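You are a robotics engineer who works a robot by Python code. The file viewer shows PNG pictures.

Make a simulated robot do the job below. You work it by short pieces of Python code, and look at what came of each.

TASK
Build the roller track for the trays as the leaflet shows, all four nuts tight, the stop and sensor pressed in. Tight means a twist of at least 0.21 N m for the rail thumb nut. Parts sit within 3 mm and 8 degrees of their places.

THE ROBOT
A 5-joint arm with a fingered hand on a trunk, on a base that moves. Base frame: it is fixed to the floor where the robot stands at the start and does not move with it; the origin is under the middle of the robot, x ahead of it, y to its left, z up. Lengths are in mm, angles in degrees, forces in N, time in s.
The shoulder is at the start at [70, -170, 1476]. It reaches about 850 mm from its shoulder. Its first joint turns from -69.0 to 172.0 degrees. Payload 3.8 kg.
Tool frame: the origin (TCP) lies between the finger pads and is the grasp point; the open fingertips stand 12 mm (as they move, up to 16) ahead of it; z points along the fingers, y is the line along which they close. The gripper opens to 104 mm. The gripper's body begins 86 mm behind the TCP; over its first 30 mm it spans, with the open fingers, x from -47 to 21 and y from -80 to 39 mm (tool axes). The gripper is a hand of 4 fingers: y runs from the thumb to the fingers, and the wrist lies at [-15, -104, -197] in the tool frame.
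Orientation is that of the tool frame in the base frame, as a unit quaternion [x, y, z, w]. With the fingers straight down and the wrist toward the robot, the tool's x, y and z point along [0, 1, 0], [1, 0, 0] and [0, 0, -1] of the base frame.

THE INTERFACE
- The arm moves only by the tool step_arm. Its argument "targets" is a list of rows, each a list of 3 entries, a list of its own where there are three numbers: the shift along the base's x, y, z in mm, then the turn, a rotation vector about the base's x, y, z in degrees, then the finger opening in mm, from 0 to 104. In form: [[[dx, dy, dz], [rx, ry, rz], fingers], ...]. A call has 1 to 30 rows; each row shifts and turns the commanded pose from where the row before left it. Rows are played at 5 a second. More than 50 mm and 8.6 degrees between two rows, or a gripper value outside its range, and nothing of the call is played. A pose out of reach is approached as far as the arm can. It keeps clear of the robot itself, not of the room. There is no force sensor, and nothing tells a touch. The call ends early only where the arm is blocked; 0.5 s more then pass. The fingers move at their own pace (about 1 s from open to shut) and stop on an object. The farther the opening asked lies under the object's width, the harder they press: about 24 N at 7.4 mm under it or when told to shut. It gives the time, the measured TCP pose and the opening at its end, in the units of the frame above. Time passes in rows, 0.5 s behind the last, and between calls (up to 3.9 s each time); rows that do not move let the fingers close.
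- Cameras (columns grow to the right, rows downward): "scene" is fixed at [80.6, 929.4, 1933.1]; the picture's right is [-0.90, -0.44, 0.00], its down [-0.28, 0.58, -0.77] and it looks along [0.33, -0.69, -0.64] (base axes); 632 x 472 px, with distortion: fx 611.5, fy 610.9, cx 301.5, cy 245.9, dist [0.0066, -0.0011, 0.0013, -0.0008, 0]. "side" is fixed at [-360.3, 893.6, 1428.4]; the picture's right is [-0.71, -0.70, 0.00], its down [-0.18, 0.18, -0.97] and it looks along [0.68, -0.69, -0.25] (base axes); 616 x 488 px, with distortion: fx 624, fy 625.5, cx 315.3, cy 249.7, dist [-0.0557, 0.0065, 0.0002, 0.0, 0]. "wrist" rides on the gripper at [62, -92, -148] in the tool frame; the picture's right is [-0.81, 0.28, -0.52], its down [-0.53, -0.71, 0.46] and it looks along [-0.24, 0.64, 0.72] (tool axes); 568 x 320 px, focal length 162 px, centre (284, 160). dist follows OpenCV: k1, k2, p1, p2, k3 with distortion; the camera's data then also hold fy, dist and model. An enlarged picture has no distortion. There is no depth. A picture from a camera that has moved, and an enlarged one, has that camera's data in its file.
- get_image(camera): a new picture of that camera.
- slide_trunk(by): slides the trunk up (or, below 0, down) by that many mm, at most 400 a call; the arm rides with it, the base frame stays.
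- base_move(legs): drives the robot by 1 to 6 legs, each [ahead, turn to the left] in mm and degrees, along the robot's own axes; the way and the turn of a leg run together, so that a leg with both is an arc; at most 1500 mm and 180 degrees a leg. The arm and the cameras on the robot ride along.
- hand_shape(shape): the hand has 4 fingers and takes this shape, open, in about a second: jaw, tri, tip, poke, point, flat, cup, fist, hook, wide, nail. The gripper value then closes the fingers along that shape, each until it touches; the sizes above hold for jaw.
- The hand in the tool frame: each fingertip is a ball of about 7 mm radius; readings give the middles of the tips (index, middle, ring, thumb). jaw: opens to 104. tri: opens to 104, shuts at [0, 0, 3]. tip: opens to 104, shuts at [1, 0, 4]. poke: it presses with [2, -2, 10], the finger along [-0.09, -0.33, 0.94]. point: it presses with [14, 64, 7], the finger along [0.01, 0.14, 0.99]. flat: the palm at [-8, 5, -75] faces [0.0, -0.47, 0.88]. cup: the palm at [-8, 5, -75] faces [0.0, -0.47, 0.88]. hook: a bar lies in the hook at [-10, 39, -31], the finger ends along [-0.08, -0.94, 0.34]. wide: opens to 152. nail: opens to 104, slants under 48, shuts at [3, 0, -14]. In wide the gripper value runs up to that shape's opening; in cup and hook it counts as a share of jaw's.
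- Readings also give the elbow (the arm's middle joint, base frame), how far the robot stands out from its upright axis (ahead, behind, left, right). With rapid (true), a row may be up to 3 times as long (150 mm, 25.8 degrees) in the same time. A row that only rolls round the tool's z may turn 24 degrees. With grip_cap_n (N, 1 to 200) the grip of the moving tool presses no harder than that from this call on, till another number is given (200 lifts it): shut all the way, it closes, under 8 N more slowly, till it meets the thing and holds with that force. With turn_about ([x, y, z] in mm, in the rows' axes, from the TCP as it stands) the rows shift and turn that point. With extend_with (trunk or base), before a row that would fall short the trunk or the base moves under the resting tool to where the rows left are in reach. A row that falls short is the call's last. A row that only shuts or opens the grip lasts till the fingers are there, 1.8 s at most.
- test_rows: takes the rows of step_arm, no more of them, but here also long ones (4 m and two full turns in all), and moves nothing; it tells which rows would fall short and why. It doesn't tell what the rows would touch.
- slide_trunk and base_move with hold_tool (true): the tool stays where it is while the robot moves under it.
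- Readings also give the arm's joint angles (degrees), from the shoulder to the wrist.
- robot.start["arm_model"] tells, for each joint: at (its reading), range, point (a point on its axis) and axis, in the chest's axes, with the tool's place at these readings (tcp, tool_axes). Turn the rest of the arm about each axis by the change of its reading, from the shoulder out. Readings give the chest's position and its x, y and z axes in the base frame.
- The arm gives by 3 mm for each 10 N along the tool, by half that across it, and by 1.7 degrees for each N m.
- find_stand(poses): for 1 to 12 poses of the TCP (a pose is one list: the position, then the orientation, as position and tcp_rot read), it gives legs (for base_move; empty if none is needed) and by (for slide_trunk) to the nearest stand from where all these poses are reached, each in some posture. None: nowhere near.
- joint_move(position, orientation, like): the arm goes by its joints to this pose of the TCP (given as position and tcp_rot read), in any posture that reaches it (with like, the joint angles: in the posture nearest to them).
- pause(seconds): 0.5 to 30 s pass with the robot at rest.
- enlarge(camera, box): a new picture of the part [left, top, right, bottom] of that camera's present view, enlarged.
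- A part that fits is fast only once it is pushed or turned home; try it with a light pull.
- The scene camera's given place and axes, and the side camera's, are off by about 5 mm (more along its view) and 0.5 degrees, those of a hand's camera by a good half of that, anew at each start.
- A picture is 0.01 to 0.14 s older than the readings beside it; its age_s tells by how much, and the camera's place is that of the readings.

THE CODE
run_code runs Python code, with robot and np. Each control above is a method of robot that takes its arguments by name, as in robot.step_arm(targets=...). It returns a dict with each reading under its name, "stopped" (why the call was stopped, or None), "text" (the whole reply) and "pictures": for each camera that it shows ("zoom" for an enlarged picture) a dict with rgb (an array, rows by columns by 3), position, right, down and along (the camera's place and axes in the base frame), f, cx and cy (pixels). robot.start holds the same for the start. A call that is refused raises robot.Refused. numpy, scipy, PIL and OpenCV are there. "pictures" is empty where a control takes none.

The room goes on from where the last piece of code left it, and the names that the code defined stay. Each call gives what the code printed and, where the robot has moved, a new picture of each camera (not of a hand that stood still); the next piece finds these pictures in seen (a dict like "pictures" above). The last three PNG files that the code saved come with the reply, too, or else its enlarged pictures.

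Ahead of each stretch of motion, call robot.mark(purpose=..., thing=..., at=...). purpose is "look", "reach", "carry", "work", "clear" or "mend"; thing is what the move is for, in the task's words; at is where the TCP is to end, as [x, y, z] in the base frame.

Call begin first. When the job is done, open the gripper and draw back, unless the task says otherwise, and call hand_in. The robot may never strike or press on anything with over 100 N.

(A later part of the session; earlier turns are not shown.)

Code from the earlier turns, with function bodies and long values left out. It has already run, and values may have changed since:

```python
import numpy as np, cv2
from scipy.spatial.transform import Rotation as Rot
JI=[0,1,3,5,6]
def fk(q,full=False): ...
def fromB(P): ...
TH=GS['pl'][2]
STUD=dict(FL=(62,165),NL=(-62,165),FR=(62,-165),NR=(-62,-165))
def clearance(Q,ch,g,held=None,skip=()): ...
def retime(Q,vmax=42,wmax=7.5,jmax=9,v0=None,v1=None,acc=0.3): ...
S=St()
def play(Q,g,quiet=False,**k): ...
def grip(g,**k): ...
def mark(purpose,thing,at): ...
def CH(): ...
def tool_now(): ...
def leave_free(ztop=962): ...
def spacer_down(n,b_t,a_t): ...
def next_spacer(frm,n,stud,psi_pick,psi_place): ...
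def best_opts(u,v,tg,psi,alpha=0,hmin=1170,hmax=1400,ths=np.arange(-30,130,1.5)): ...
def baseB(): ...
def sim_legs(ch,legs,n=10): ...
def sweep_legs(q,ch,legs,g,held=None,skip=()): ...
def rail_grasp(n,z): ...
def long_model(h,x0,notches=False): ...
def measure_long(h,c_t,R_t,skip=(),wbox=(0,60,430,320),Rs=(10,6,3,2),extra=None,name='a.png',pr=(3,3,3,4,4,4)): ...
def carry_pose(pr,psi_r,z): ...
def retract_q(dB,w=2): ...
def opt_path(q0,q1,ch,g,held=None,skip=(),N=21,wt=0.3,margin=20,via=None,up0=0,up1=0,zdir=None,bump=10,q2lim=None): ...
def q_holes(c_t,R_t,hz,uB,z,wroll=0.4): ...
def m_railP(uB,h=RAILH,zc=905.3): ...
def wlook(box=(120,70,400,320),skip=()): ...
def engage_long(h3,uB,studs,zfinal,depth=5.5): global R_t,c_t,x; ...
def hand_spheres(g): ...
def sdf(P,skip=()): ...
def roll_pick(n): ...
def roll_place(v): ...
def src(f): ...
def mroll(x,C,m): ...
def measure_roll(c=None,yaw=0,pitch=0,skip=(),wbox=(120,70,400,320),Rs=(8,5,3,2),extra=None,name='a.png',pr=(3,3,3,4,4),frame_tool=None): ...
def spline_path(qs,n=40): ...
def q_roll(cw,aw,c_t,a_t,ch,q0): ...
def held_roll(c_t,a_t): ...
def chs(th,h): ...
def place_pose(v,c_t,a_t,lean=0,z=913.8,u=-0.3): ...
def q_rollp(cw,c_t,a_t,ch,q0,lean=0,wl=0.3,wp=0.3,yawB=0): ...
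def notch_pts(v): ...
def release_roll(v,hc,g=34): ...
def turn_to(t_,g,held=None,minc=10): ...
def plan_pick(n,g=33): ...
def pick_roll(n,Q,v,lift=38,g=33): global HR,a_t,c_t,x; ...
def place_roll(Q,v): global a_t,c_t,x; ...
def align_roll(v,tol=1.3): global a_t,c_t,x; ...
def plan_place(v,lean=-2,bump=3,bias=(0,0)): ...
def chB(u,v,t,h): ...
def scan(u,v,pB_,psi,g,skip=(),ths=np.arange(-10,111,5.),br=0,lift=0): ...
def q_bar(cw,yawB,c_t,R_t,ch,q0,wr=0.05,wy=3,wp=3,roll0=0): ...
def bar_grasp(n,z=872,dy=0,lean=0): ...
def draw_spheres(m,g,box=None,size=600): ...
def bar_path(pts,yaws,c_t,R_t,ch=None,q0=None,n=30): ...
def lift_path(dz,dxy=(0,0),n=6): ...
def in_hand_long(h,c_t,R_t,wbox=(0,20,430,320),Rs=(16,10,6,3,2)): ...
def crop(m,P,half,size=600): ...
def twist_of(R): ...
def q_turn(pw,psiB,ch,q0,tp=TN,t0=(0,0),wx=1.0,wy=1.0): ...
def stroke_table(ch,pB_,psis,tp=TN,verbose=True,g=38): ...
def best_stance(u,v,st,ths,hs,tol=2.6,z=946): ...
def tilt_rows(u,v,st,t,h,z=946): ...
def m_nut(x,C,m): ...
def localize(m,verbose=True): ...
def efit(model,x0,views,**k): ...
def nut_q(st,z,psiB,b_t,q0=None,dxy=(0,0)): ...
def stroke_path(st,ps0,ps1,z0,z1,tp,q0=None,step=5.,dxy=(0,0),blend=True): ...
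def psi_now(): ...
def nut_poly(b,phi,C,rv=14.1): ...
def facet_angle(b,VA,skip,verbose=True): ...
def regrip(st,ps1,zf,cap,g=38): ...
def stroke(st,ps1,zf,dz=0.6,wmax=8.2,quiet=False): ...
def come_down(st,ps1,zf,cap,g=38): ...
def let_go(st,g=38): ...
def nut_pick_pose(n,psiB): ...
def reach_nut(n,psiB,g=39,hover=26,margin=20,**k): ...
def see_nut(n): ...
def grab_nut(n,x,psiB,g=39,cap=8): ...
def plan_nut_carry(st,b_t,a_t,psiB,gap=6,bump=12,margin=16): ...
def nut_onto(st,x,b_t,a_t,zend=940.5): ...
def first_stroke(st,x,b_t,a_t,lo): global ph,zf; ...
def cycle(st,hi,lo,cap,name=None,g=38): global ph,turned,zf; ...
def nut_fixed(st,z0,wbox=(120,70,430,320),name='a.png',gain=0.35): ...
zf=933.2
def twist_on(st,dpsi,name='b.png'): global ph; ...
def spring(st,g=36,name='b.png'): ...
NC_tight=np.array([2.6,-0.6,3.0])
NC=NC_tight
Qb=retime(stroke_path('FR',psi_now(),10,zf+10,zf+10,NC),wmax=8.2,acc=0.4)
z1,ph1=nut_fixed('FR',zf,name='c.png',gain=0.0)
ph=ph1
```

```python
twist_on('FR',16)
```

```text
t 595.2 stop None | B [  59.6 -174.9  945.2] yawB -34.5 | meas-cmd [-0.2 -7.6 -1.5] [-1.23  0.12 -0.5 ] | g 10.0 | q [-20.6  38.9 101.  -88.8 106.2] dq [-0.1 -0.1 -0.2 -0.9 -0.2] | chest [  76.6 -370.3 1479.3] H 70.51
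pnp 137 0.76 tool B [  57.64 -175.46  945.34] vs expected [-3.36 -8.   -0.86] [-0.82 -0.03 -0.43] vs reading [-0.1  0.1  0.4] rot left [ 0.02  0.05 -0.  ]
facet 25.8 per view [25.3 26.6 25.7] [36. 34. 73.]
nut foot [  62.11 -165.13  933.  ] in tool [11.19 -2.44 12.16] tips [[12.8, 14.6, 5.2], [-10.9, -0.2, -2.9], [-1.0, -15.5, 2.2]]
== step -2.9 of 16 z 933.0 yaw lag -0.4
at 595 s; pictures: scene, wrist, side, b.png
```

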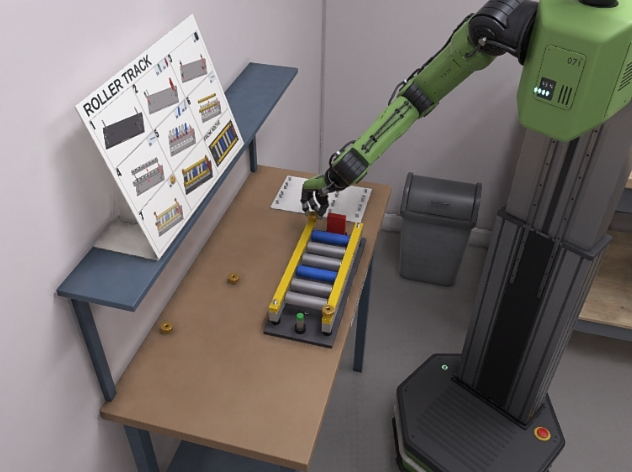

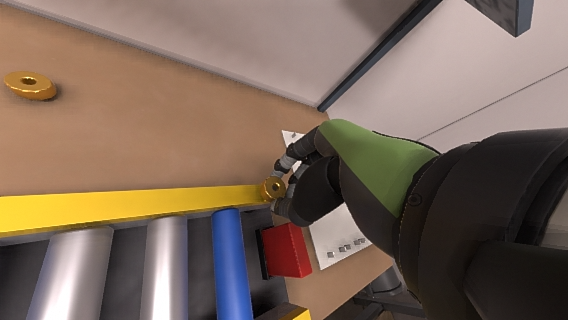

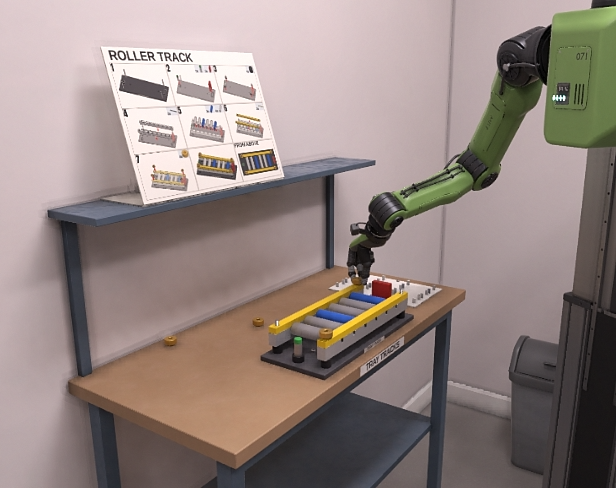

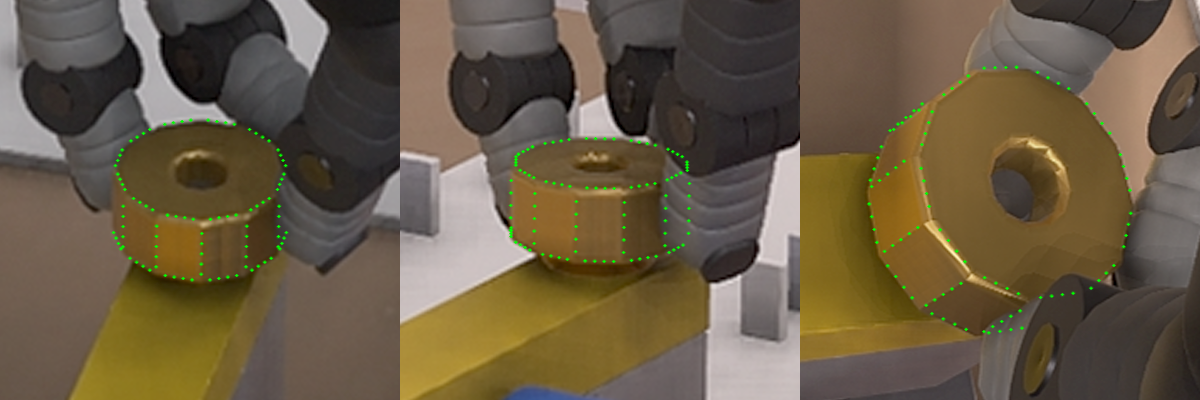

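```python
rows=[]
for L in S.log:
    r=L['r']
    if float(r['clock'])<355: continue
    A=np.array(r['chest axes']).T; u_,_,vt=np.linalg.svd(A); Rc=u_@vt; pc=np.array(r['chest position']); qm=np.array(r['joint angles'])[JI]
    p,R=fk(qm); p=pc+Rc@p; R=Rc@R; Rm=Rot.from_quat(r['tcp_rot']).as_matrix()
    dp=Rm.T@(np.array(r['position'])-p); dr=np.degrees(Rot.from_matrix(R.T@Rm).as_rotvec()); tp=np.array(r['fingertips'])
    rows.append((float(r['clock']),*dp,*dr))
    print(r['clock'],'psi',round(twist_of(Rm)[0]-TH),'g',r['grip_width'],'res p',dp.round(1),'res rot',dr.round(2),'dq',(qm-L['q']).round(1),'thumb x',tp[3,0])
print(S.r['text'])
```

```text
356.0 psi 88 g 19.3 res p [0.1 0.4 0.8] res rot [ 0.03 -0.06 -0.04] dq [ 0.   0.2  0.3 -0.5  0.1] thumb x -0.8
357.5 psi 88 g 19.0 res p [ 0.5 -0.9 -0.1] res rot [ 0.03 -0.1  -0.16] dq [-0.4  0.4 -0.1  0.3  0.8] thumb x -0.2
358.2 psi 88 g 19.0 res p [ 0.2 -1.7  1.1] res rot [ 0.14 -0.03  0.11] dq [-0.3  0.7 -0.4  0.8  0.4] thumb x -0.2
361.7 psi -14 g 19.7 res p [-1.5 -0.7  0.8] res rot [ 0.12 -0.12  0.11] dq [ 0.2  0.1 -0.2 -0.  -0.2] thumb x -0.2
367.3 psi 90 g 22.3 res p [0.4 0.5 0.9] res rot [-0.12  0.09 -0.02] dq [ 0.1  0.1 -0.1 -0.5  0.2] thumb x -0.4
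370.9 psi -15 g 19.4 res p [ 1.2  1.  -0.2] res rot [-0.08 -0.11  0.03] dq [-0.3  0.2  0.1  0.4  0.4] thumb x -0.3
377.1 psi 105 g 21.9 res p [-0.8  0.5  0.4] res rot [-0.04  0.04  0.06] dq [-0.3  0.3  0.4 -0.7  0.3] thumb x 1.3
381.2 psi -30 g 19.2 res p [ 0.5  1.1 -0.1] res rot [-0.08 -0.06  0.03] dq [-0.2  0.   0.4 -0.2  0. ] thumb x 0.0
387.7 psi 104 g 24.2 res p [-0.1 -0.1  1. ] res rot [0.07 0.12 0.07] dq [-0.   0.4  0.1 -0.3  1. ] thumb x -0.5
391.9 psi -31 g 22.8 res p [ 1.4 -0.5 -0.3] res rot [ 0.05  0.04 -0.12] dq [ 0.4 -0.2 -0.2 -0.7  0.6] thumb x -0.9
399.1 psi 104 g 18.3 res p [-0.9 -1.2  0.5] res rot [0.05 0.01 0.05] dq [-0.1  0.4  0.2 -0.5  1. ] thumb x -0.7
403.5 psi -30 g 18.9 res p [-0.6 -0.3  2.2] res rot [-0.05  0.06  0.01] dq [ 0.2  0.1  0.1 -0.5  0.4] thumb x 0.4
410.1 psi 104 g 20.9 res p [ 1.   0.9 -0.7] res rot [ 0.06 -0.01  0.07] dq [-0.1  0.5  0.4 -0.8  0.7] thumb x 0.3
414.3 psi -30 g 18.8 res p [ 0.7 -1.1 -0.1] res rot [-0.06 -0.1   0.09] dq [ 0.4  0.1 -0.2 -0.4  0.1] thumb x 1.0
420.9 psi 105 g 22.0 res p [-2.4  0.5 -0.2] res rot [-0.06  0.04 -0.11] dq [-0.2  0.5 -0.1  0.4  0.8] thumb x -0.2
425.2 psi -30 g 18.3 res p [ 0.4 -0.2  0.3] res rot [-0.19 -0.02 -0.15] dq [-0.1  0.1  0.3 -0.2  0.4] thumb x 1.4
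431.7 psi 105 g 22.3 res p [ 0.2  0.2 -0.3] res rot [ 0.04 -0.06  0.09] dq [-0.8  1.3  0.3 -0.   1.5] thumb x 0.1
435.8 psi -30 g 21.1 res p [-0.3 -0.4  1. ] res rot [-0.02  0.01  0.05] dq [-0.3  0.3  0.9 -0.6  0.3] thumb x -0.4
442.5 psi 105 g 20.7 res p [ 0.  -0.4  1.3] res rot [ 0.06 -0.02 -0.03] dq [-0.6  1.  -0.   0.3  1.4] thumb x 0.0
446.7 psi -30 g 20.5 res p [ 1.7  0.9 -0. ] res rot [-0.03 -0.06 -0.04] dq [-0.2  0.1  0.5 -0.3  0.5] thumb x -0.2
453.0 psi 90 g 17.5 res p [-0.6  0.6 -0.5] res rot [-0.   -0.04 -0.05] dq [-0.3  0.3  0.2 -0.1  0.7] thumb x 1.6
455.0 psi 46 g 16.3 res p [ 0.7 -0.   0.5] res rot [ 0.03 -0.14 -0.04] dq [-0.   0.2  0.1  0.2 -0.2] thumb x -3.8
456.4 psi 25 g 15.8 res p [1.2 0.4 0.3] res rot [0.02 0.08 0.05] dq [-0.2  0.1  0.2 -0.5  0.5] thumb x -3.8
457.8 psi 4 g 15.8 res p [-0.2 -0.4  0. ] res rot [ 0.01 -0.04  0.02] dq [-0.1 -0.  -0.3  0.2 -0.1] thumb x -3.8
459.6 psi -21 g 5.5 res p [1.2 2.1 1.8] res rot [ 0.12  0.04 -0.04] dq [ 1.1  0.2 -1.4 -0.6  0.5] thumb x 13.6
460.3 psi -21 g 3.1 res p [0.3 1.7 0.4] res rot [ 0.06 -0.01  0.06] dq [ 1.   0.2 -1.4 -0.9  0.6] thumb x 14.7
462.0 psi -21 g 15.1 res p [ 0.1 -0.3 -0.4] res rot [-0.03 -0.03  0.2 ] dq [ 1.  -0.3 -1.1 -0.8  0.5] thumb x -0.2
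465.9 psi 52 g 19.7 res p [-0.7  0.7  0.8] res rot [ 0.05 -0.05 -0.01] dq [-0.9  1.   0.4  0.3  1.3] thumb x 0.6
467.8 psi 26 g 17.9 res p [0.4 1.6 1.2] res rot [-0.07  0.02 -0.05] dq [ 0.2 -0.1  0.3 -0.4 -0.5] thumb x -3.4
469.3 psi 26 g 37.0 res p [-1.6  1.9  1.2] res rot [-0.01 -0.1  -0.02] dq [ 0.4 -0.2  0.1 -1.2 -0.2] thumb x 0.0
470.6 psi 26 g 36.9 res p [-0.2  1.7  1.4] res rot [ 0.04 -0.11 -0.09] dq [ 0.2 -0.1  0.1 -0.3  0. ] thumb x 0.0
472.9 psi -12 g 36.9 res p [ 0.6 -0.2  1.2] res rot [ 0.06 -0.05  0.06] dq [ 0.3 -0.  -0.  -0.2  0. ] thumb x 0.0
475.7 psi -45 g 38.1 res p [-0.8  0.1 -1.2] res rot [ 0.02  0.03 -0.01] dq [-0.2  0.   0.6 -0.3  0.1] thumb x -0.9
477.3 psi -45 g 37.9 res p [-0.2 -2.  -0.2] res rot [ 0.02  0.04 -0.03] dq [-0.3  0.1  0.7 -0.6  0.1] thumb x -0.9
478.8 psi -45 g 22.7 res p [ 0.2 -0.1 -0. ] res rot [ 0.05 -0.07 -0.02] dq [-0.2  0.   0.6 -0.5  0.1] thumb x 0.1
482.7 psi 45 g 19.2 res p [-1.5  0.2 -0.2] res rot [ 0.03  0.09 -0.  ] dq [-0.1  0.2  0.5 -0.5  0.3] thumb x -1.2
484.0 psi 45 g 20.7 res p [ 0.5  0.9 -1.1] res rot [-0.09  0.08 -0.02] dq [-0.2  0.3 -0.2  0.5  0.5] thumb x -0.9
488.5 psi -75 g 20.6 res p [ 0.1  0.6 -0.4] res rot [ 0.11  0.11 -0.08] dq [ 0.3 -0.1 -0.2 -0.2 -0.5] thumb x 0.2
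494.9 psi 58 g 18.2 res p [-0.4  0.4 -0.3] res rot [-0.06  0.15 -0.05] dq [ 0.2 -0.2 -0.2 -0.3 -0.1] thumb x 0.1
499.5 psi -77 g 16.6 res p [-0.4 -0.1  0.4] res rot [ 0.   -0.08  0.03] dq [ 0.   0.1  0.  -0.   0.2] thumb x -0.6
507.0 psi 57 g 21.1 res p [ 0.9  0.3 -0.3] res rot [-0.03  0.05  0.05] dq [-0.   0.4  0.1 -0.4  0.7] thumb x -0.6
511.6 psi -77 g 21.4 res p [-0.1 -0.3 -0.1] res rot [0.07 0.01 0.07] dq [ 0.4  0.  -0.2 -0.2 -0.2] thumb x 0.2
518.6 psi 58 g 21.1 res p [-1.7 -0.2  0.3] res rot [ 0.12 -0.04  0.02] dq [-0.   0.2 -0.2  0.1  0.5] thumb x -0.5
522.8 psi -77 g 20.2 res p [ 0.6 -0.4  0.5] res rot [ 0.06 -0.14  0.08] dq [ 0.  -0.1  0.2 -0.1  0.4] thumb x 0.3
529.8 psi 57 g 19.6 res p [-0.9  1.6  2. ] res rot [-0.06 -0.11  0.07] dq [ 0.   0.1  0.  -0.2  0.7] thumb x -0.4
534.1 psi -77 g 18.2 res p [-2.   0.9  0.9] res rot [ 0.04  0.01 -0.05] dq [-0.   0.2 -0.1 -0.1  0.2] thumb x -1.5
541.0 psi 57 g 17.6 res p [ 0.5  1.9 -0.7] res rot [-0.21  0.04  0.03] dq [ 0.1  0.3 -0.  -0.5  0.5] thumb x -1.5
545.2 psi -77 g 18.9 res p [ 1.3  1.5 -0.6] res rot [ 0.03 -0.15  0.04] dq [ 0.1  0.   0.1 -0.4  0.3] thumb x -0.5
551.4 psi 57 g 21.4 res p [ 0.2  1.5 -0.8] res rot [-0.06  0.07 -0.08] dq [-0.   0.4  0.2 -0.5  0.9] thumb x 0.3
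555.6 psi -77 g 18.1 res p [-0.8  1.9  0.9] res rot [0.05 0.02 0.01] dq [ 0.2  0.   0.2 -0.5  0.4] thumb x 0.4
563.0 psi 57 g 21.2 res p [-0.5 -1.8  0.5] res rot [ 0.    0.   -0.03] dq [-0.   0.5 -0.  -0.1  1.1] thumb x -0.2
567.2 psi -78 g 19.5 res p [-0.1  1.1  0.2] res rot [ 0.03 -0.14  0.07] dq [ 0.6 -0.1 -0.3 -0.5  0.2] thumb x -1.5
573.8 psi 57 g 20.2 res p [-1.  -0.1  0.6] res rot [-0.09 -0.01  0.09] dq [ 0.1  0.6  0.2 -0.6  0.8] thumb x 0.8
578.1 psi -78 g 21.5 res p [0.  0.4 0.2] res rot [-0.02 -0.12  0.01] dq [ 0.7  0.2 -0.5 -0.3  0.2] thumb x 2.7
583.2 psi 1 g 19.5 res p [-2.  -0.7 -1.4] res rot [ 0.1  -0.13  0.13] dq [ 0.7 -0.2 -0.1 -0.8 -0.3] thumb x 0.4
585.1 psi -24 g 16.4 res p [-1.7  0.9  0.2] res rot [0.16 0.03 0.17] dq [ 0.2  0.2 -0.  -0.1  0.2] thumb x -3.9
586.9 psi -46 g 17.1 res p [-1.   1.2  0.8] res rot [-0.06  0.01 -0.09] dq [ 0.8  0.1 -0.4 -0.1 -0.1] thumb x 9.7
588.3 psi -46 g 35.3 res p [0.6 0.  0.1] res rot [ 0.1  -0.02  0.05] dq [ 0.5 -0.  -0.2 -0.3  0. ] thumb x 0.7
591.8 psi 10 g 17.4 res p [ 0.3  1.  -0.8] res rot [0.05 0.01 0.01] dq [ 0.1  0.   0.1 -0.4 -0.4] thumb x 0.3
593.7 psi -18 g 12.5 res p [-1.  -0.4  0.2] res rot [-0.   -0.09 -0.02] dq [ 0.   0.2  0.1  0.  -0. ] thumb x -4.7
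595.2 psi -35 g 10.0 res p [-1.2  1.6  0.4] res rot [-0.14 -0.06 -0.03] dq [-0.1 -0.1 -0.2 -0.9 -0.2] thumb x -1.0
clock: 595.2
position: [619.7, -266.4, 945.2]
tcp_rot: [0.841, 0.54, -0.001, 0.014]
grip_width: 10.0
shape: tri
fingertips: [[12.8, 14.6, 5.2], [-10.9, -0.2, -2.9], [-25.8, -4.0, -66.3], [-1.0, -15.5, 2.2]]
joint angles: [-20.6, 38.9, 0.0, 101.0, 0.0, -88.8, 106.2]
elbow: [440.3, -490.3, 1221.0]
joints allow a turn about the tool's z of: [10.0, -40.0]
trunk travel left (down, up): [-932.0, 8.0]
robot x, y, heading: [78.3, -365.1, 70.3]
stands out: [369.0, 272.0, 309.0, 522.0]
chest position: [76.6, -370.3, 1479.3]
chest axes: [[0.3336, 0.9427, 0.0026], [-0.9427, 0.3336, -0.0001], [-0.001, -0.0024, 1.0]]
at 595 s; pictures: none, as the robot has not moved
```

```python
mark('mend','nut',fromB([62,-165,946]))
p,R=tool_now(); q1=q_turn(fromB([62,-165,zf+10]),psi_now(),CH(),S.q,tp=np.array([8.5,-1.0,3.0]))[0]
play(np.array([S.q,q1,q1]),36)
z1,ph=nut_fixed('FR',zf,name='a.png',gain=1.0)
NC=np.array([1.0,-0.3,3.1])
Qb=retime(stroke_path('FR',psi_now(),0,zf+10,zf+10,NC),wmax=8.2,acc=0.4); print(clearance(Qb,CH(),35,None,('FR','barF')))
play(Qb,35); z1,ph=nut_fixed('FR',zf,name='b.png',gain=1.0)
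```

```text
t 596.3 stop None | B [  61.7 -170.6  946.4] yawB -34.0 | meas-cmd [ 0.2 -0.1 -0.6] [-0.44 -0.09 -0.05] | g 35.9 | q [-21.3  39.3 101.8 -88.2 106.9] dq [ 0.3 -0.  -0.1 -0.5 -0.3] | chest [  80.5 -367.1 1480.6] H 70.57
pnp 139 0.78 tool B [  58.39 -172.05  946.67] vs expected [0.37 0.52 0.47] [-0.14 -0.14  0.03] vs reading [-1.3 -1.   0.6] rot left [-0.07 -0.2   0.01]
facet 24.8 per view [23.5 25.7 25.1] [44. 40. 77.]
nut foot [  61.74 -165.07  933.42] in tool [ 7.66 -1.37 13.23] tips [[10.9, 26.5, 4.4], [-9.5, 25.2, 3.3], [0.1, -26.9, 2.7]]
(4.4, 'stop', 7, 13)
t 598.1 stop None | B [  64.8 -165.4  947.1] yawB 0.2 | meas-cmd [1.1 0.9 0.6] [-0.23 -0.38  0.19] | g 35.1 | q [-33.2  47.6 104.7 -61.6  90.9] dq [ 0.3  0.1 -0.  -0.3 -0.5] | chest [  80.2 -367.6 1480.6] H 70.53
pnp 185 0.71 tool B [  62.72 -165.66  946.54] vs expected [0.48 0.34 0.24] [-0.27 -0.53  0.12] vs reading [-0.3  0.4 -0.3] rot left [ 0.07 -0.39 -0.01]
facet 24.4 per view [24.  23.9 25. ] [50. 43. 76.]
nut foot [  61.88 -164.99  933.3 ] in tool [ 0.74 -1.07 13.22] tips [[9.4, 24.3, 3.5], [-9.1, 24.1, 3.9], [0.6, -26.1, 2.7]]
at 598 s; pictures: scene, wrist, side, a.png, b.png
```

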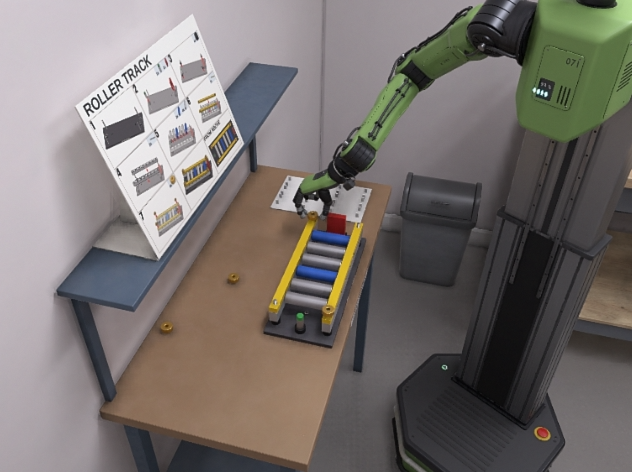

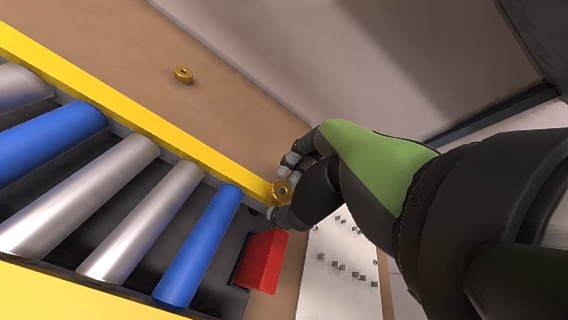

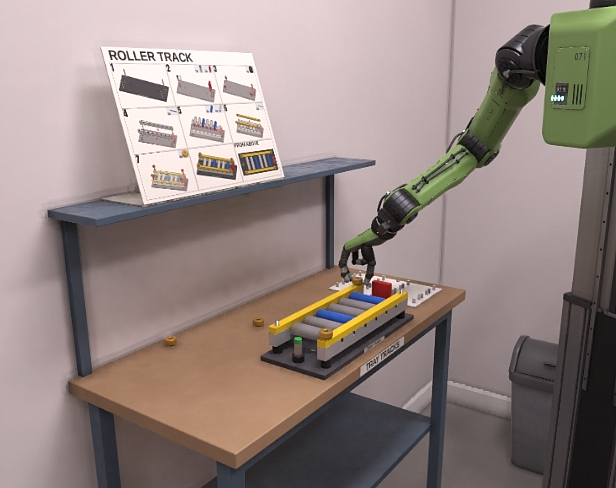

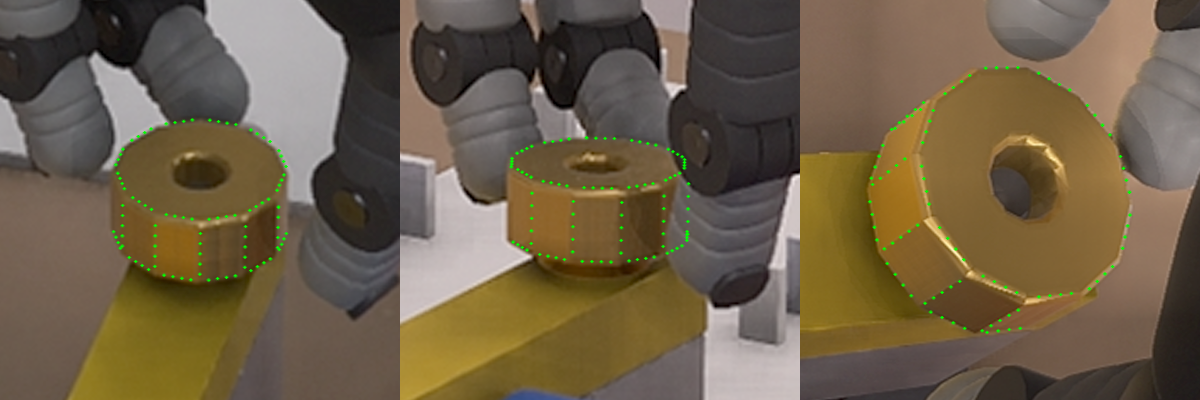

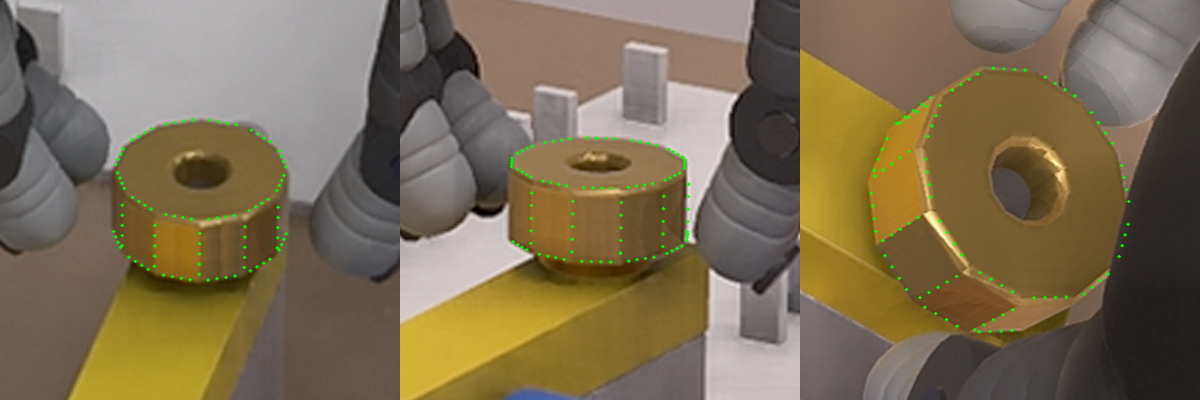

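```python
print(psi_now(), NC, zf, ph, baseB())
Qt=stroke_path('FR',psi_now(),psi_now()-22,zf+10,zf+10,NC)
print(clearance(Qt,CH(),20) if False else '', len(Qt))
mark('work','rail thumb nut',fromB([*STUD['FR'],943]))
grip(0,grip_cap_n=24)
print(S.tips.tolist())
z1,ph0=nut_fixed('FR',zf,name='a.png',gain=0.0); print(z1,ph0)
```

```text
0.13522449115379764 [ 1.  -0.3  3.1] 933.2 24.430869869616636 (array([-491.17231187, -182.40729075]), np.float64(60.61603370554597))
 6
t 599.2 stop None | B [  65.  -165.2  946.8] yawB 0.1 | meas-cmd [ 0.4 -0.3  0.2] [ 0.26 -0.07 -0.07] | g 19.4 | q [-33.2  47.5 104.6 -61.6  90.9] dq [-0.1  0.2 -0.   0.1  0.3] | chest [  80.3 -367.5 1480.5] H 70.53
tips [[8.7, 15.5, 3.7], [-9.4, 15.3, 4.0], [-25.1, -6.6, -58.4], [0.2, -17.7, 3.1]]
[[8.7, 15.5, 3.7], [-9.4, 15.3, 4.0], [-25.1, -6.6, -58.4], [0.2, -17.7, 3.1]]
pnp 184 0.73 tool B [  62.4  -165.51  946.47] vs expected [-0.32  0.14 -0.07] [ 0.16 -0.33  0.02] vs reading [-0.8  0.3 -0. ] rot left [ 0.07 -0.37 -0.01]
facet 24.8 per view [24.6 24.6 25.1] [58. 58. 89.]
nut foot [  61.99 -164.92  933.19] in tool [ 0.65 -0.64 13.27] tips [[8.7, 15.5, 3.7], [-9.4, 15.3, 4.0], [0.2, -17.7, 3.1]]
933.1896205711349 24.824706176331766
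at 599 s; pictures: scene, wrist, side, a.png
```

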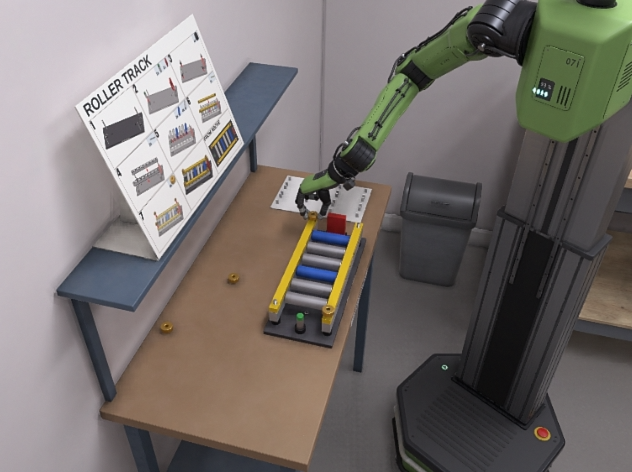

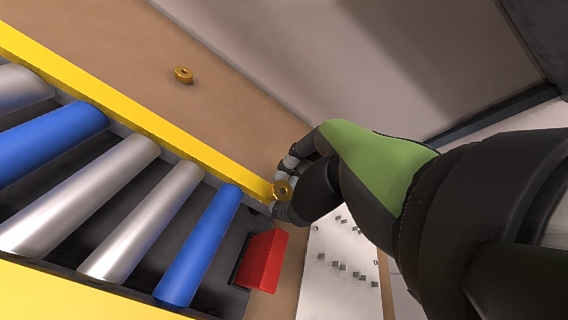

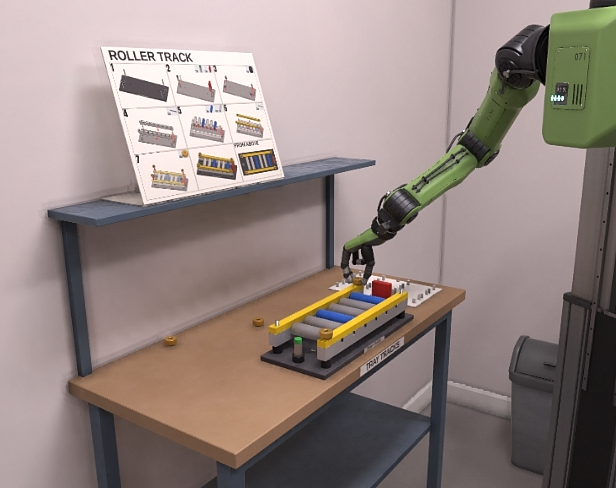

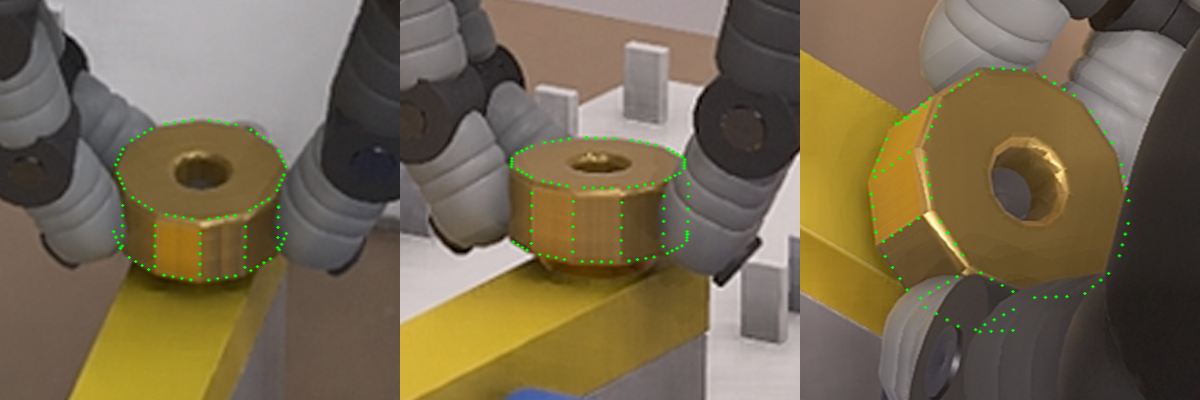

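```python
ph=ph0
stp=twist_on('FR',20)
print(S.tips.tolist())
```

```text
t 600.9 stop None | B [  64.6 -166.3  946.8] yawB -19.9 | meas-cmd [ 1.8 -0.9  1.9] [ 0.25 -0.32 -0.01] | g 14.4 | q [-26.1  42.4 103.6 -77.3  99.9] dq [-0.3  0.4  0.1  0.4  0.4] | chest [  79.6 -367.6 1479.1] H 70.51
pnp 141 0.8 tool B [  62.75 -167.66  945.38] vs expected [ 0.84 -1.63 -0.92] [ 0.65 -0.29  0.39] vs reading [ 0.1 -0.6 -1.1] rot left [0.   0.01 0.  ]
facet 24.5 per view [24.3 24.  25. ] [40. 36. 55.]
nut foot [  61.94 -164.98  933.2 ] in tool [ 2.11 -1.83 12.18] tips [[9.8, 15.4, 3.5], [-7.6, 15.6, 4.4], [-3.3, -18.5, 2.0]]
== step 0.3 of 20 z 933.2 yaw lag 0.41
[[9.8, 15.4, 3.5], [-7.6, 15.6, 4.4], [-25.5, -4.3, -66.2], [-3.3, -18.5, 2.0]]
at 601 s; pictures: scene, wrist, side, b.png
```

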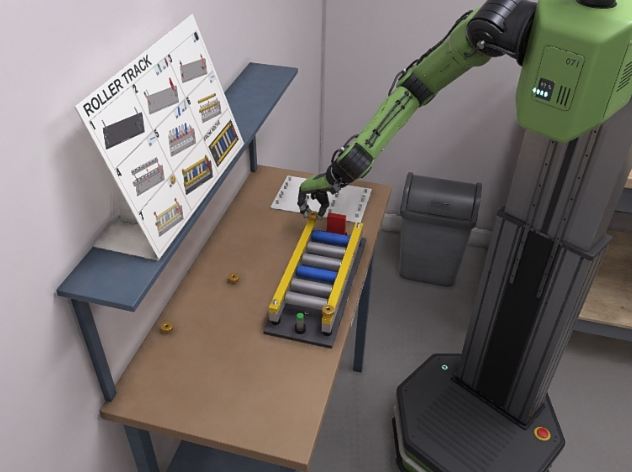

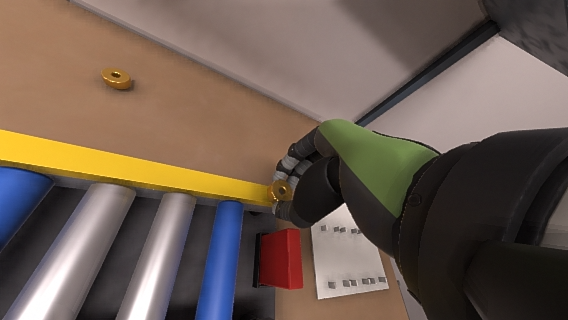

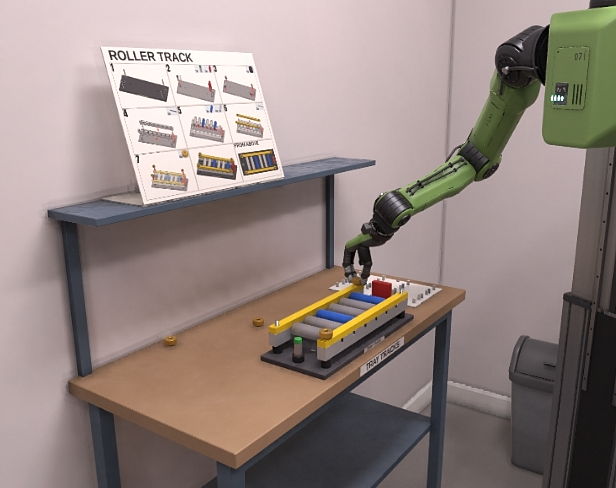

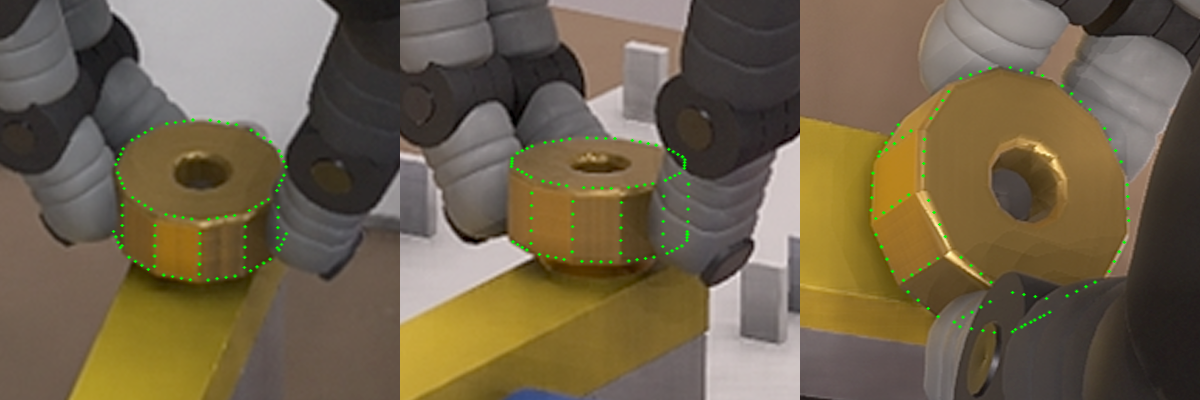

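```python
print(S.Rv.round(4), S.pv)
ph=spring('FR',g=35)
```

```text
[[ 0.166   0.986   0.0159]
 [ 0.9861 -0.1661  0.0097]
 [ 0.0122  0.0141 -0.9998]] [ 621.54876838 -258.70779718  945.37644032]
t 602.2 stop None | B [  63.7 -166.2  946. ] yawB -19.9 | meas-cmd [ 1.2 -1.2  0.9] [ 0.03 -0.04 -0.03] | g 36.1 | q [-25.8  42.2 103.4 -77.4  99.7] dq [ 0.   0.2 -0.1  0.3  0.2] | chest [  79.1 -367.4 1479.1] H 70.54
tips [[7.8, 25.0, 3.8], [-8.1, 25.1, 4.9], [-25.2, -6.6, -56.0], [-0.7, -26.1, 3.1]]
pnp 140 0.76 tool B [  62.24 -166.94  944.82] vs expected [ 0.33 -0.73 -1.48] [ 0.5  -0.19  0.07] vs reading [ 0.4  0.  -0.9] rot left [0.01 0.04 0.  ]
facet 25.0 per view [23.9 26.4 24.8] [48. 49. 63.]
nut foot [  61.86 -164.96  933.37] in tool [ 1.63 -1.18 11.45] tips [[7.8, 25.0, 3.8], [-8.1, 25.1, 4.9], [-0.7, -26.1, 3.1]]
== spring back, tool axes: rot [ 0.07 -0.17  0.34] shift [ 0.51 -0.73  0.55] -> 0.2 N m; facet 25.0 was 24.5
at 602 s; pictures: scene, wrist, side, b.png
```

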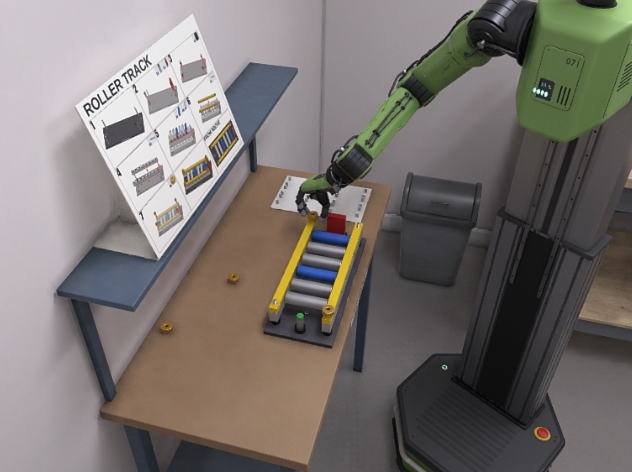

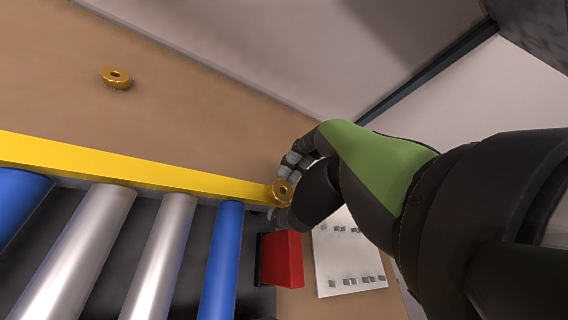

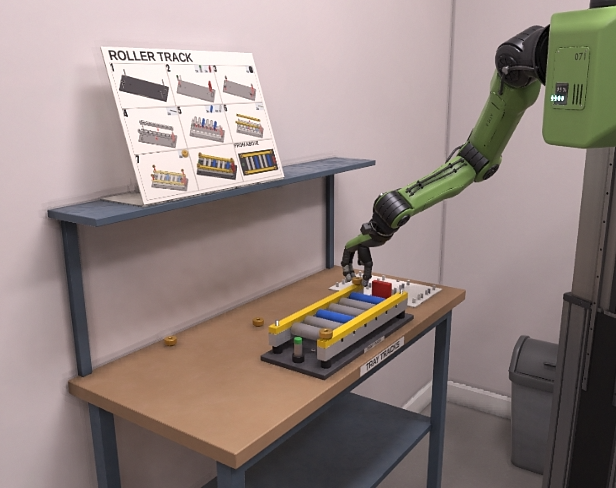

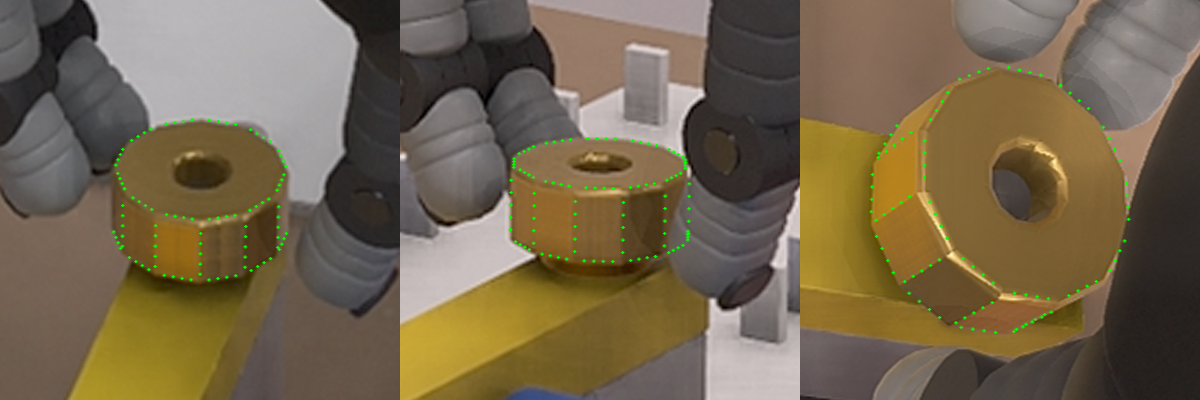

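```python
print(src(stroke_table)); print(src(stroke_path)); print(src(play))
stroke_table(CH(),[*STUD['FR'],943.1],np.arange(30,-81,-10),tp=NC,g=36)
```

```text
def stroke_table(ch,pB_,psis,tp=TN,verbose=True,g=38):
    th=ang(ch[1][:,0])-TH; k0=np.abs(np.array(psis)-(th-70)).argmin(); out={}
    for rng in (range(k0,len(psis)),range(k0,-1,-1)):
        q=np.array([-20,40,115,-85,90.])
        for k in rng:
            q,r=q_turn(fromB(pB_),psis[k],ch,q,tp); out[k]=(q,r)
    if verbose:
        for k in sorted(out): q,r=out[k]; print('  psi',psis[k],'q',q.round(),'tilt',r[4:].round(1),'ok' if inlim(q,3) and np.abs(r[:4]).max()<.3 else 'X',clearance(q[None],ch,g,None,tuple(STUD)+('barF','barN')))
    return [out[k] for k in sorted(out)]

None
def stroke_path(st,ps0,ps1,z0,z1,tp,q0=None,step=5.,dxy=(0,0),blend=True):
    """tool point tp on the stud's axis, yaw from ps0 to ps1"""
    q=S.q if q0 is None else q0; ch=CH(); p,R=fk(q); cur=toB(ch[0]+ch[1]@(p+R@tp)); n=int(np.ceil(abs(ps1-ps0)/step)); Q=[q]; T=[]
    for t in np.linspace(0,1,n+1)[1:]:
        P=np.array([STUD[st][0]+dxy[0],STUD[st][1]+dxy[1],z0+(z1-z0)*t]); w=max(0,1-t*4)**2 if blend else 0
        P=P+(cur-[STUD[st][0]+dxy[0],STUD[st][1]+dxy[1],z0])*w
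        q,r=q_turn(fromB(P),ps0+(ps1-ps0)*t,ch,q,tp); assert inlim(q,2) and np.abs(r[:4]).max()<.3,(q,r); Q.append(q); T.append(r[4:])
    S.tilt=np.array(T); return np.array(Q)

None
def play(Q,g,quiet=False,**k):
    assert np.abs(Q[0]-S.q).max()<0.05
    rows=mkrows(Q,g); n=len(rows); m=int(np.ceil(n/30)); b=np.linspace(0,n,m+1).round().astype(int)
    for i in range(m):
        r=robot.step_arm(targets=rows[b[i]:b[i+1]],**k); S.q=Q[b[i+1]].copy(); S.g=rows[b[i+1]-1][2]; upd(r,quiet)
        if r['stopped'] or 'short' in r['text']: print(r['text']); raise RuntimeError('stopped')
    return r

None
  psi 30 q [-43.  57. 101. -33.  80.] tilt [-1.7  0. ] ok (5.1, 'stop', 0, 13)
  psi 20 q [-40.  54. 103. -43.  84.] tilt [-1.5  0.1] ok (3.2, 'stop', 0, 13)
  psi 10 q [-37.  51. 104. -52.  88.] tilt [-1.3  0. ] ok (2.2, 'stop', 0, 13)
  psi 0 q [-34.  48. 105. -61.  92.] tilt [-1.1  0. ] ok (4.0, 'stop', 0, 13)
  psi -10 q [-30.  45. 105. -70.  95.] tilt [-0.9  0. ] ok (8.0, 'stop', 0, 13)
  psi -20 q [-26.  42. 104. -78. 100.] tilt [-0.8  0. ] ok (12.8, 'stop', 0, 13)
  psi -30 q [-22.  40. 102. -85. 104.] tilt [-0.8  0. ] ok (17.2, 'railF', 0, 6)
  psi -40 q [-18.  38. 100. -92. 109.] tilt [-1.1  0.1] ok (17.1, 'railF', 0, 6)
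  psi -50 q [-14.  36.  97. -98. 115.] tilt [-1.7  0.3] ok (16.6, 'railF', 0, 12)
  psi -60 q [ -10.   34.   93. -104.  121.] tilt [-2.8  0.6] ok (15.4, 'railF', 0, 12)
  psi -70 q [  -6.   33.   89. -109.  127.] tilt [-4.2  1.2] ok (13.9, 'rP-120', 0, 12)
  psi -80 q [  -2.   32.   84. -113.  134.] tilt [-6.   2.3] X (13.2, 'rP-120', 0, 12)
at 602 s; pictures: none, as the robot has not moved
```

```python
NC=np.array([0.6,-0.6,3.1])
Qb=stroke_path('FR',psi_now(),psi_now()-3,zf+10,zf+10,NC,blend=False)
Q=np.vstack([Qb,Qb[-1:]])
play(Q,[35,0],grip_cap_n=16)
print(S.tips.tolist())
z1,ph=nut_fixed('FR',zf,name='a.png',gain=0.0)
stp=twist_on('FR',38)
print(S.tips.tolist())
```

```text
t 603.9 stop None | B [  63.9 -163.1  946.7] yawB -23.1 | meas-cmd [-0.5  1.7  0.4] [-0.52  0.38 -0.34] | g 24.9 | q [-23.9  41.  103.  -81.  100.2] dq [ 0.8 -0.5 -0.2 -0.9 -0.7] | chest [  79.2 -367.1 1479. ] H 70.53
[[8.8, 16.9, 4.0], [-8.8, 18.2, 2.7], [-25.0, -6.9, -61.1], [0.1, -17.7, 2.0]]
pnp 130 0.85 tool B [  61.8  -165.03  946.24] vs expected [-0.48  0.74 -0.06] [-0.17  0.18 -0.21] vs reading [-0.  -1.3 -0.2] rot left [0.02 0.08 0.  ]
facet 25.9 per view [24.5 26.4 26.6] [45. 37. 63.]
nut foot [  61.96 -164.94  933.25] in tool [ 0.19 -0.06 12.99] tips [[8.8, 16.9, 4.0], [-8.8, 18.2, 2.7], [0.1, -17.7, 2.0]]
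t 606.0 stop None | B [  63.3 -165.3  946.8] yawB -60.5 | meas-cmd [0.8 0.1 0.1] [0.02 0.2  0.32] | g 20.6 | q [  -9.6   34.1   93.2 -104.3  120.8] dq [ 0.  -0.1  0.1 -0.  -0.3] | chest [  78.2 -367.6 1479.2] H 70.51
pnp 141 0.71 tool B [  59.91 -166.62  946.37] vs expected [-1.75 -0.93  0.06] [0.01 0.4  1.03] vs reading [-1.4 -0.9 -0.1] rot left [ 0.12  0.15 -0.03]
facet 24.6 per view [22.1 25.  25.4] [38. 74. 70.]
nut foot [  62.01 -165.04  933.06] in tool [ 2.52 -0.96 13.29] tips [[8.8, 16.3, 3.7], [-9.2, 14.9, 3.6], [-3.9, -17.6, 2.6]]
== step 1.3 of 38 z 933.06 yaw lag 1.06
[[8.8, 16.3, 3.7], [-9.2, 14.9, 3.6], [-24.7, -3.5, -65.9], [-3.9, -17.6, 2.6]]
at 606 s; pictures: scene, wrist, side, a.png, b.png
```

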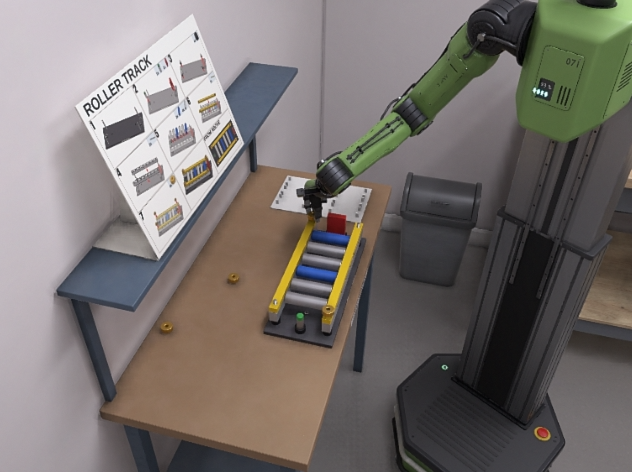

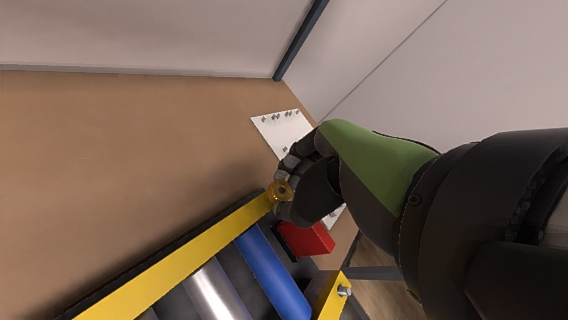

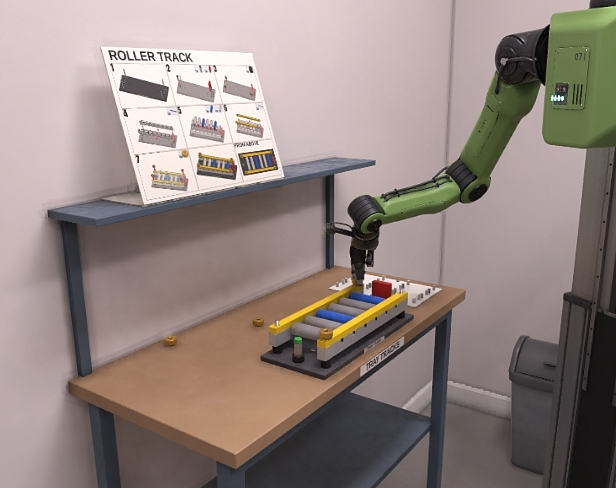

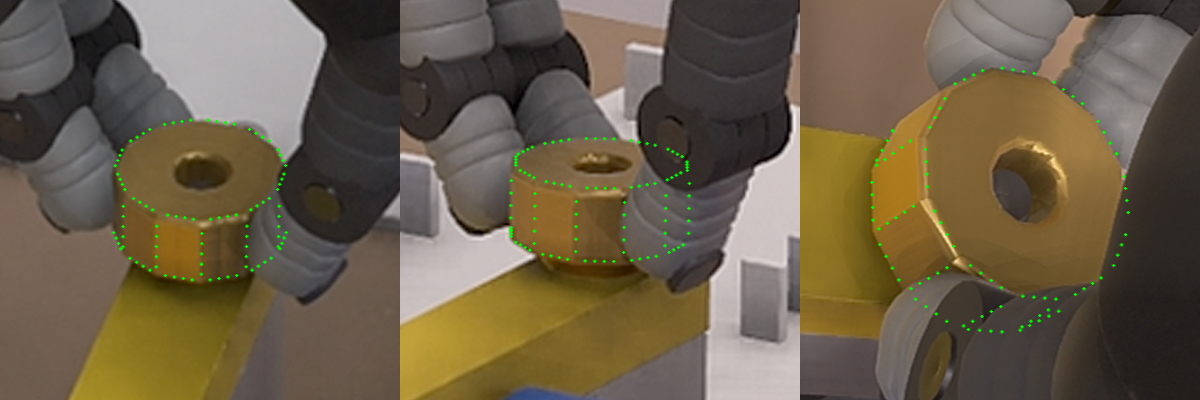

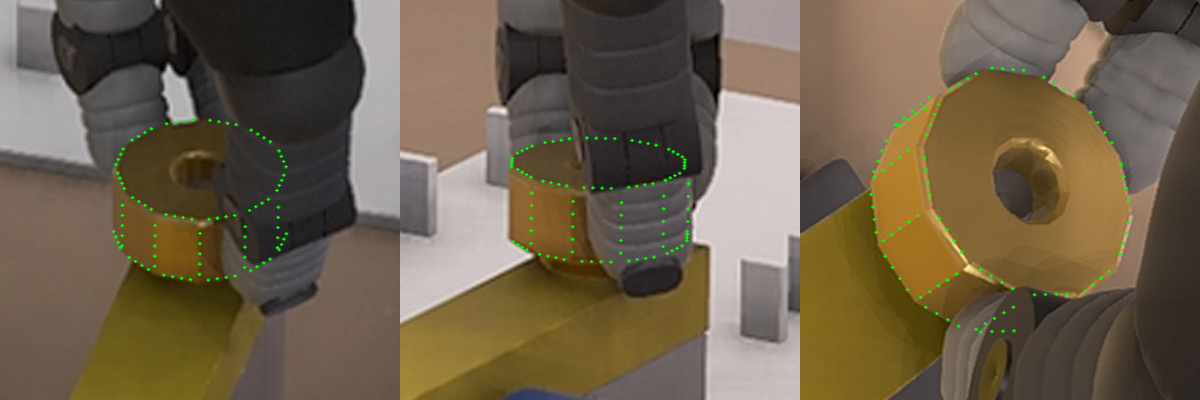

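```python
ph=spring('FR',g=36)
```

```text
t 607.9 stop None | B [  64.1 -164.6  947.5] yawB -60.9 | meas-cmd [1.3 0.6 0.9] [-0.   -0.06 -0.07] | g 36.6 | q [  -9.4   34.2   93.1 -104.4  121. ] dq [ 0.2  0.   0.  -0.1 -0.1] | chest [  78.5 -367.6 1479.2] H 70.53
tips [[9.1, 25.2, 4.3], [-8.8, 25.4, 3.4], [-25.8, -6.3, -55.9], [0.1, -26.3, 3.1]]
pnp 143 0.71 tool B [  60.89 -165.71  946.36] vs expected [-0.78  0.2   0.05] [0.14 0.19 0.07] vs reading [-1.3 -0.6 -0.8] rot left [ 0.13  0.16 -0.03]
facet 24.7 per view [22.9 25.  25.5] [47. 52. 75.]
nut foot [  62.01 -164.89  933.25] in tool [ 1.23 -0.82 13.09] tips [[9.1, 25.2, 4.3], [-8.8, 25.4, 3.4], [0.1, -26.3, 3.1]]
== spring back, tool axes: rot [-0.04  0.2   0.99] shift [ 1.31 -0.29  0.  ] -> 0.58 N m; facet 24.7 was 24.6
at 608 s; pictures: scene, wrist, side, b.png
```

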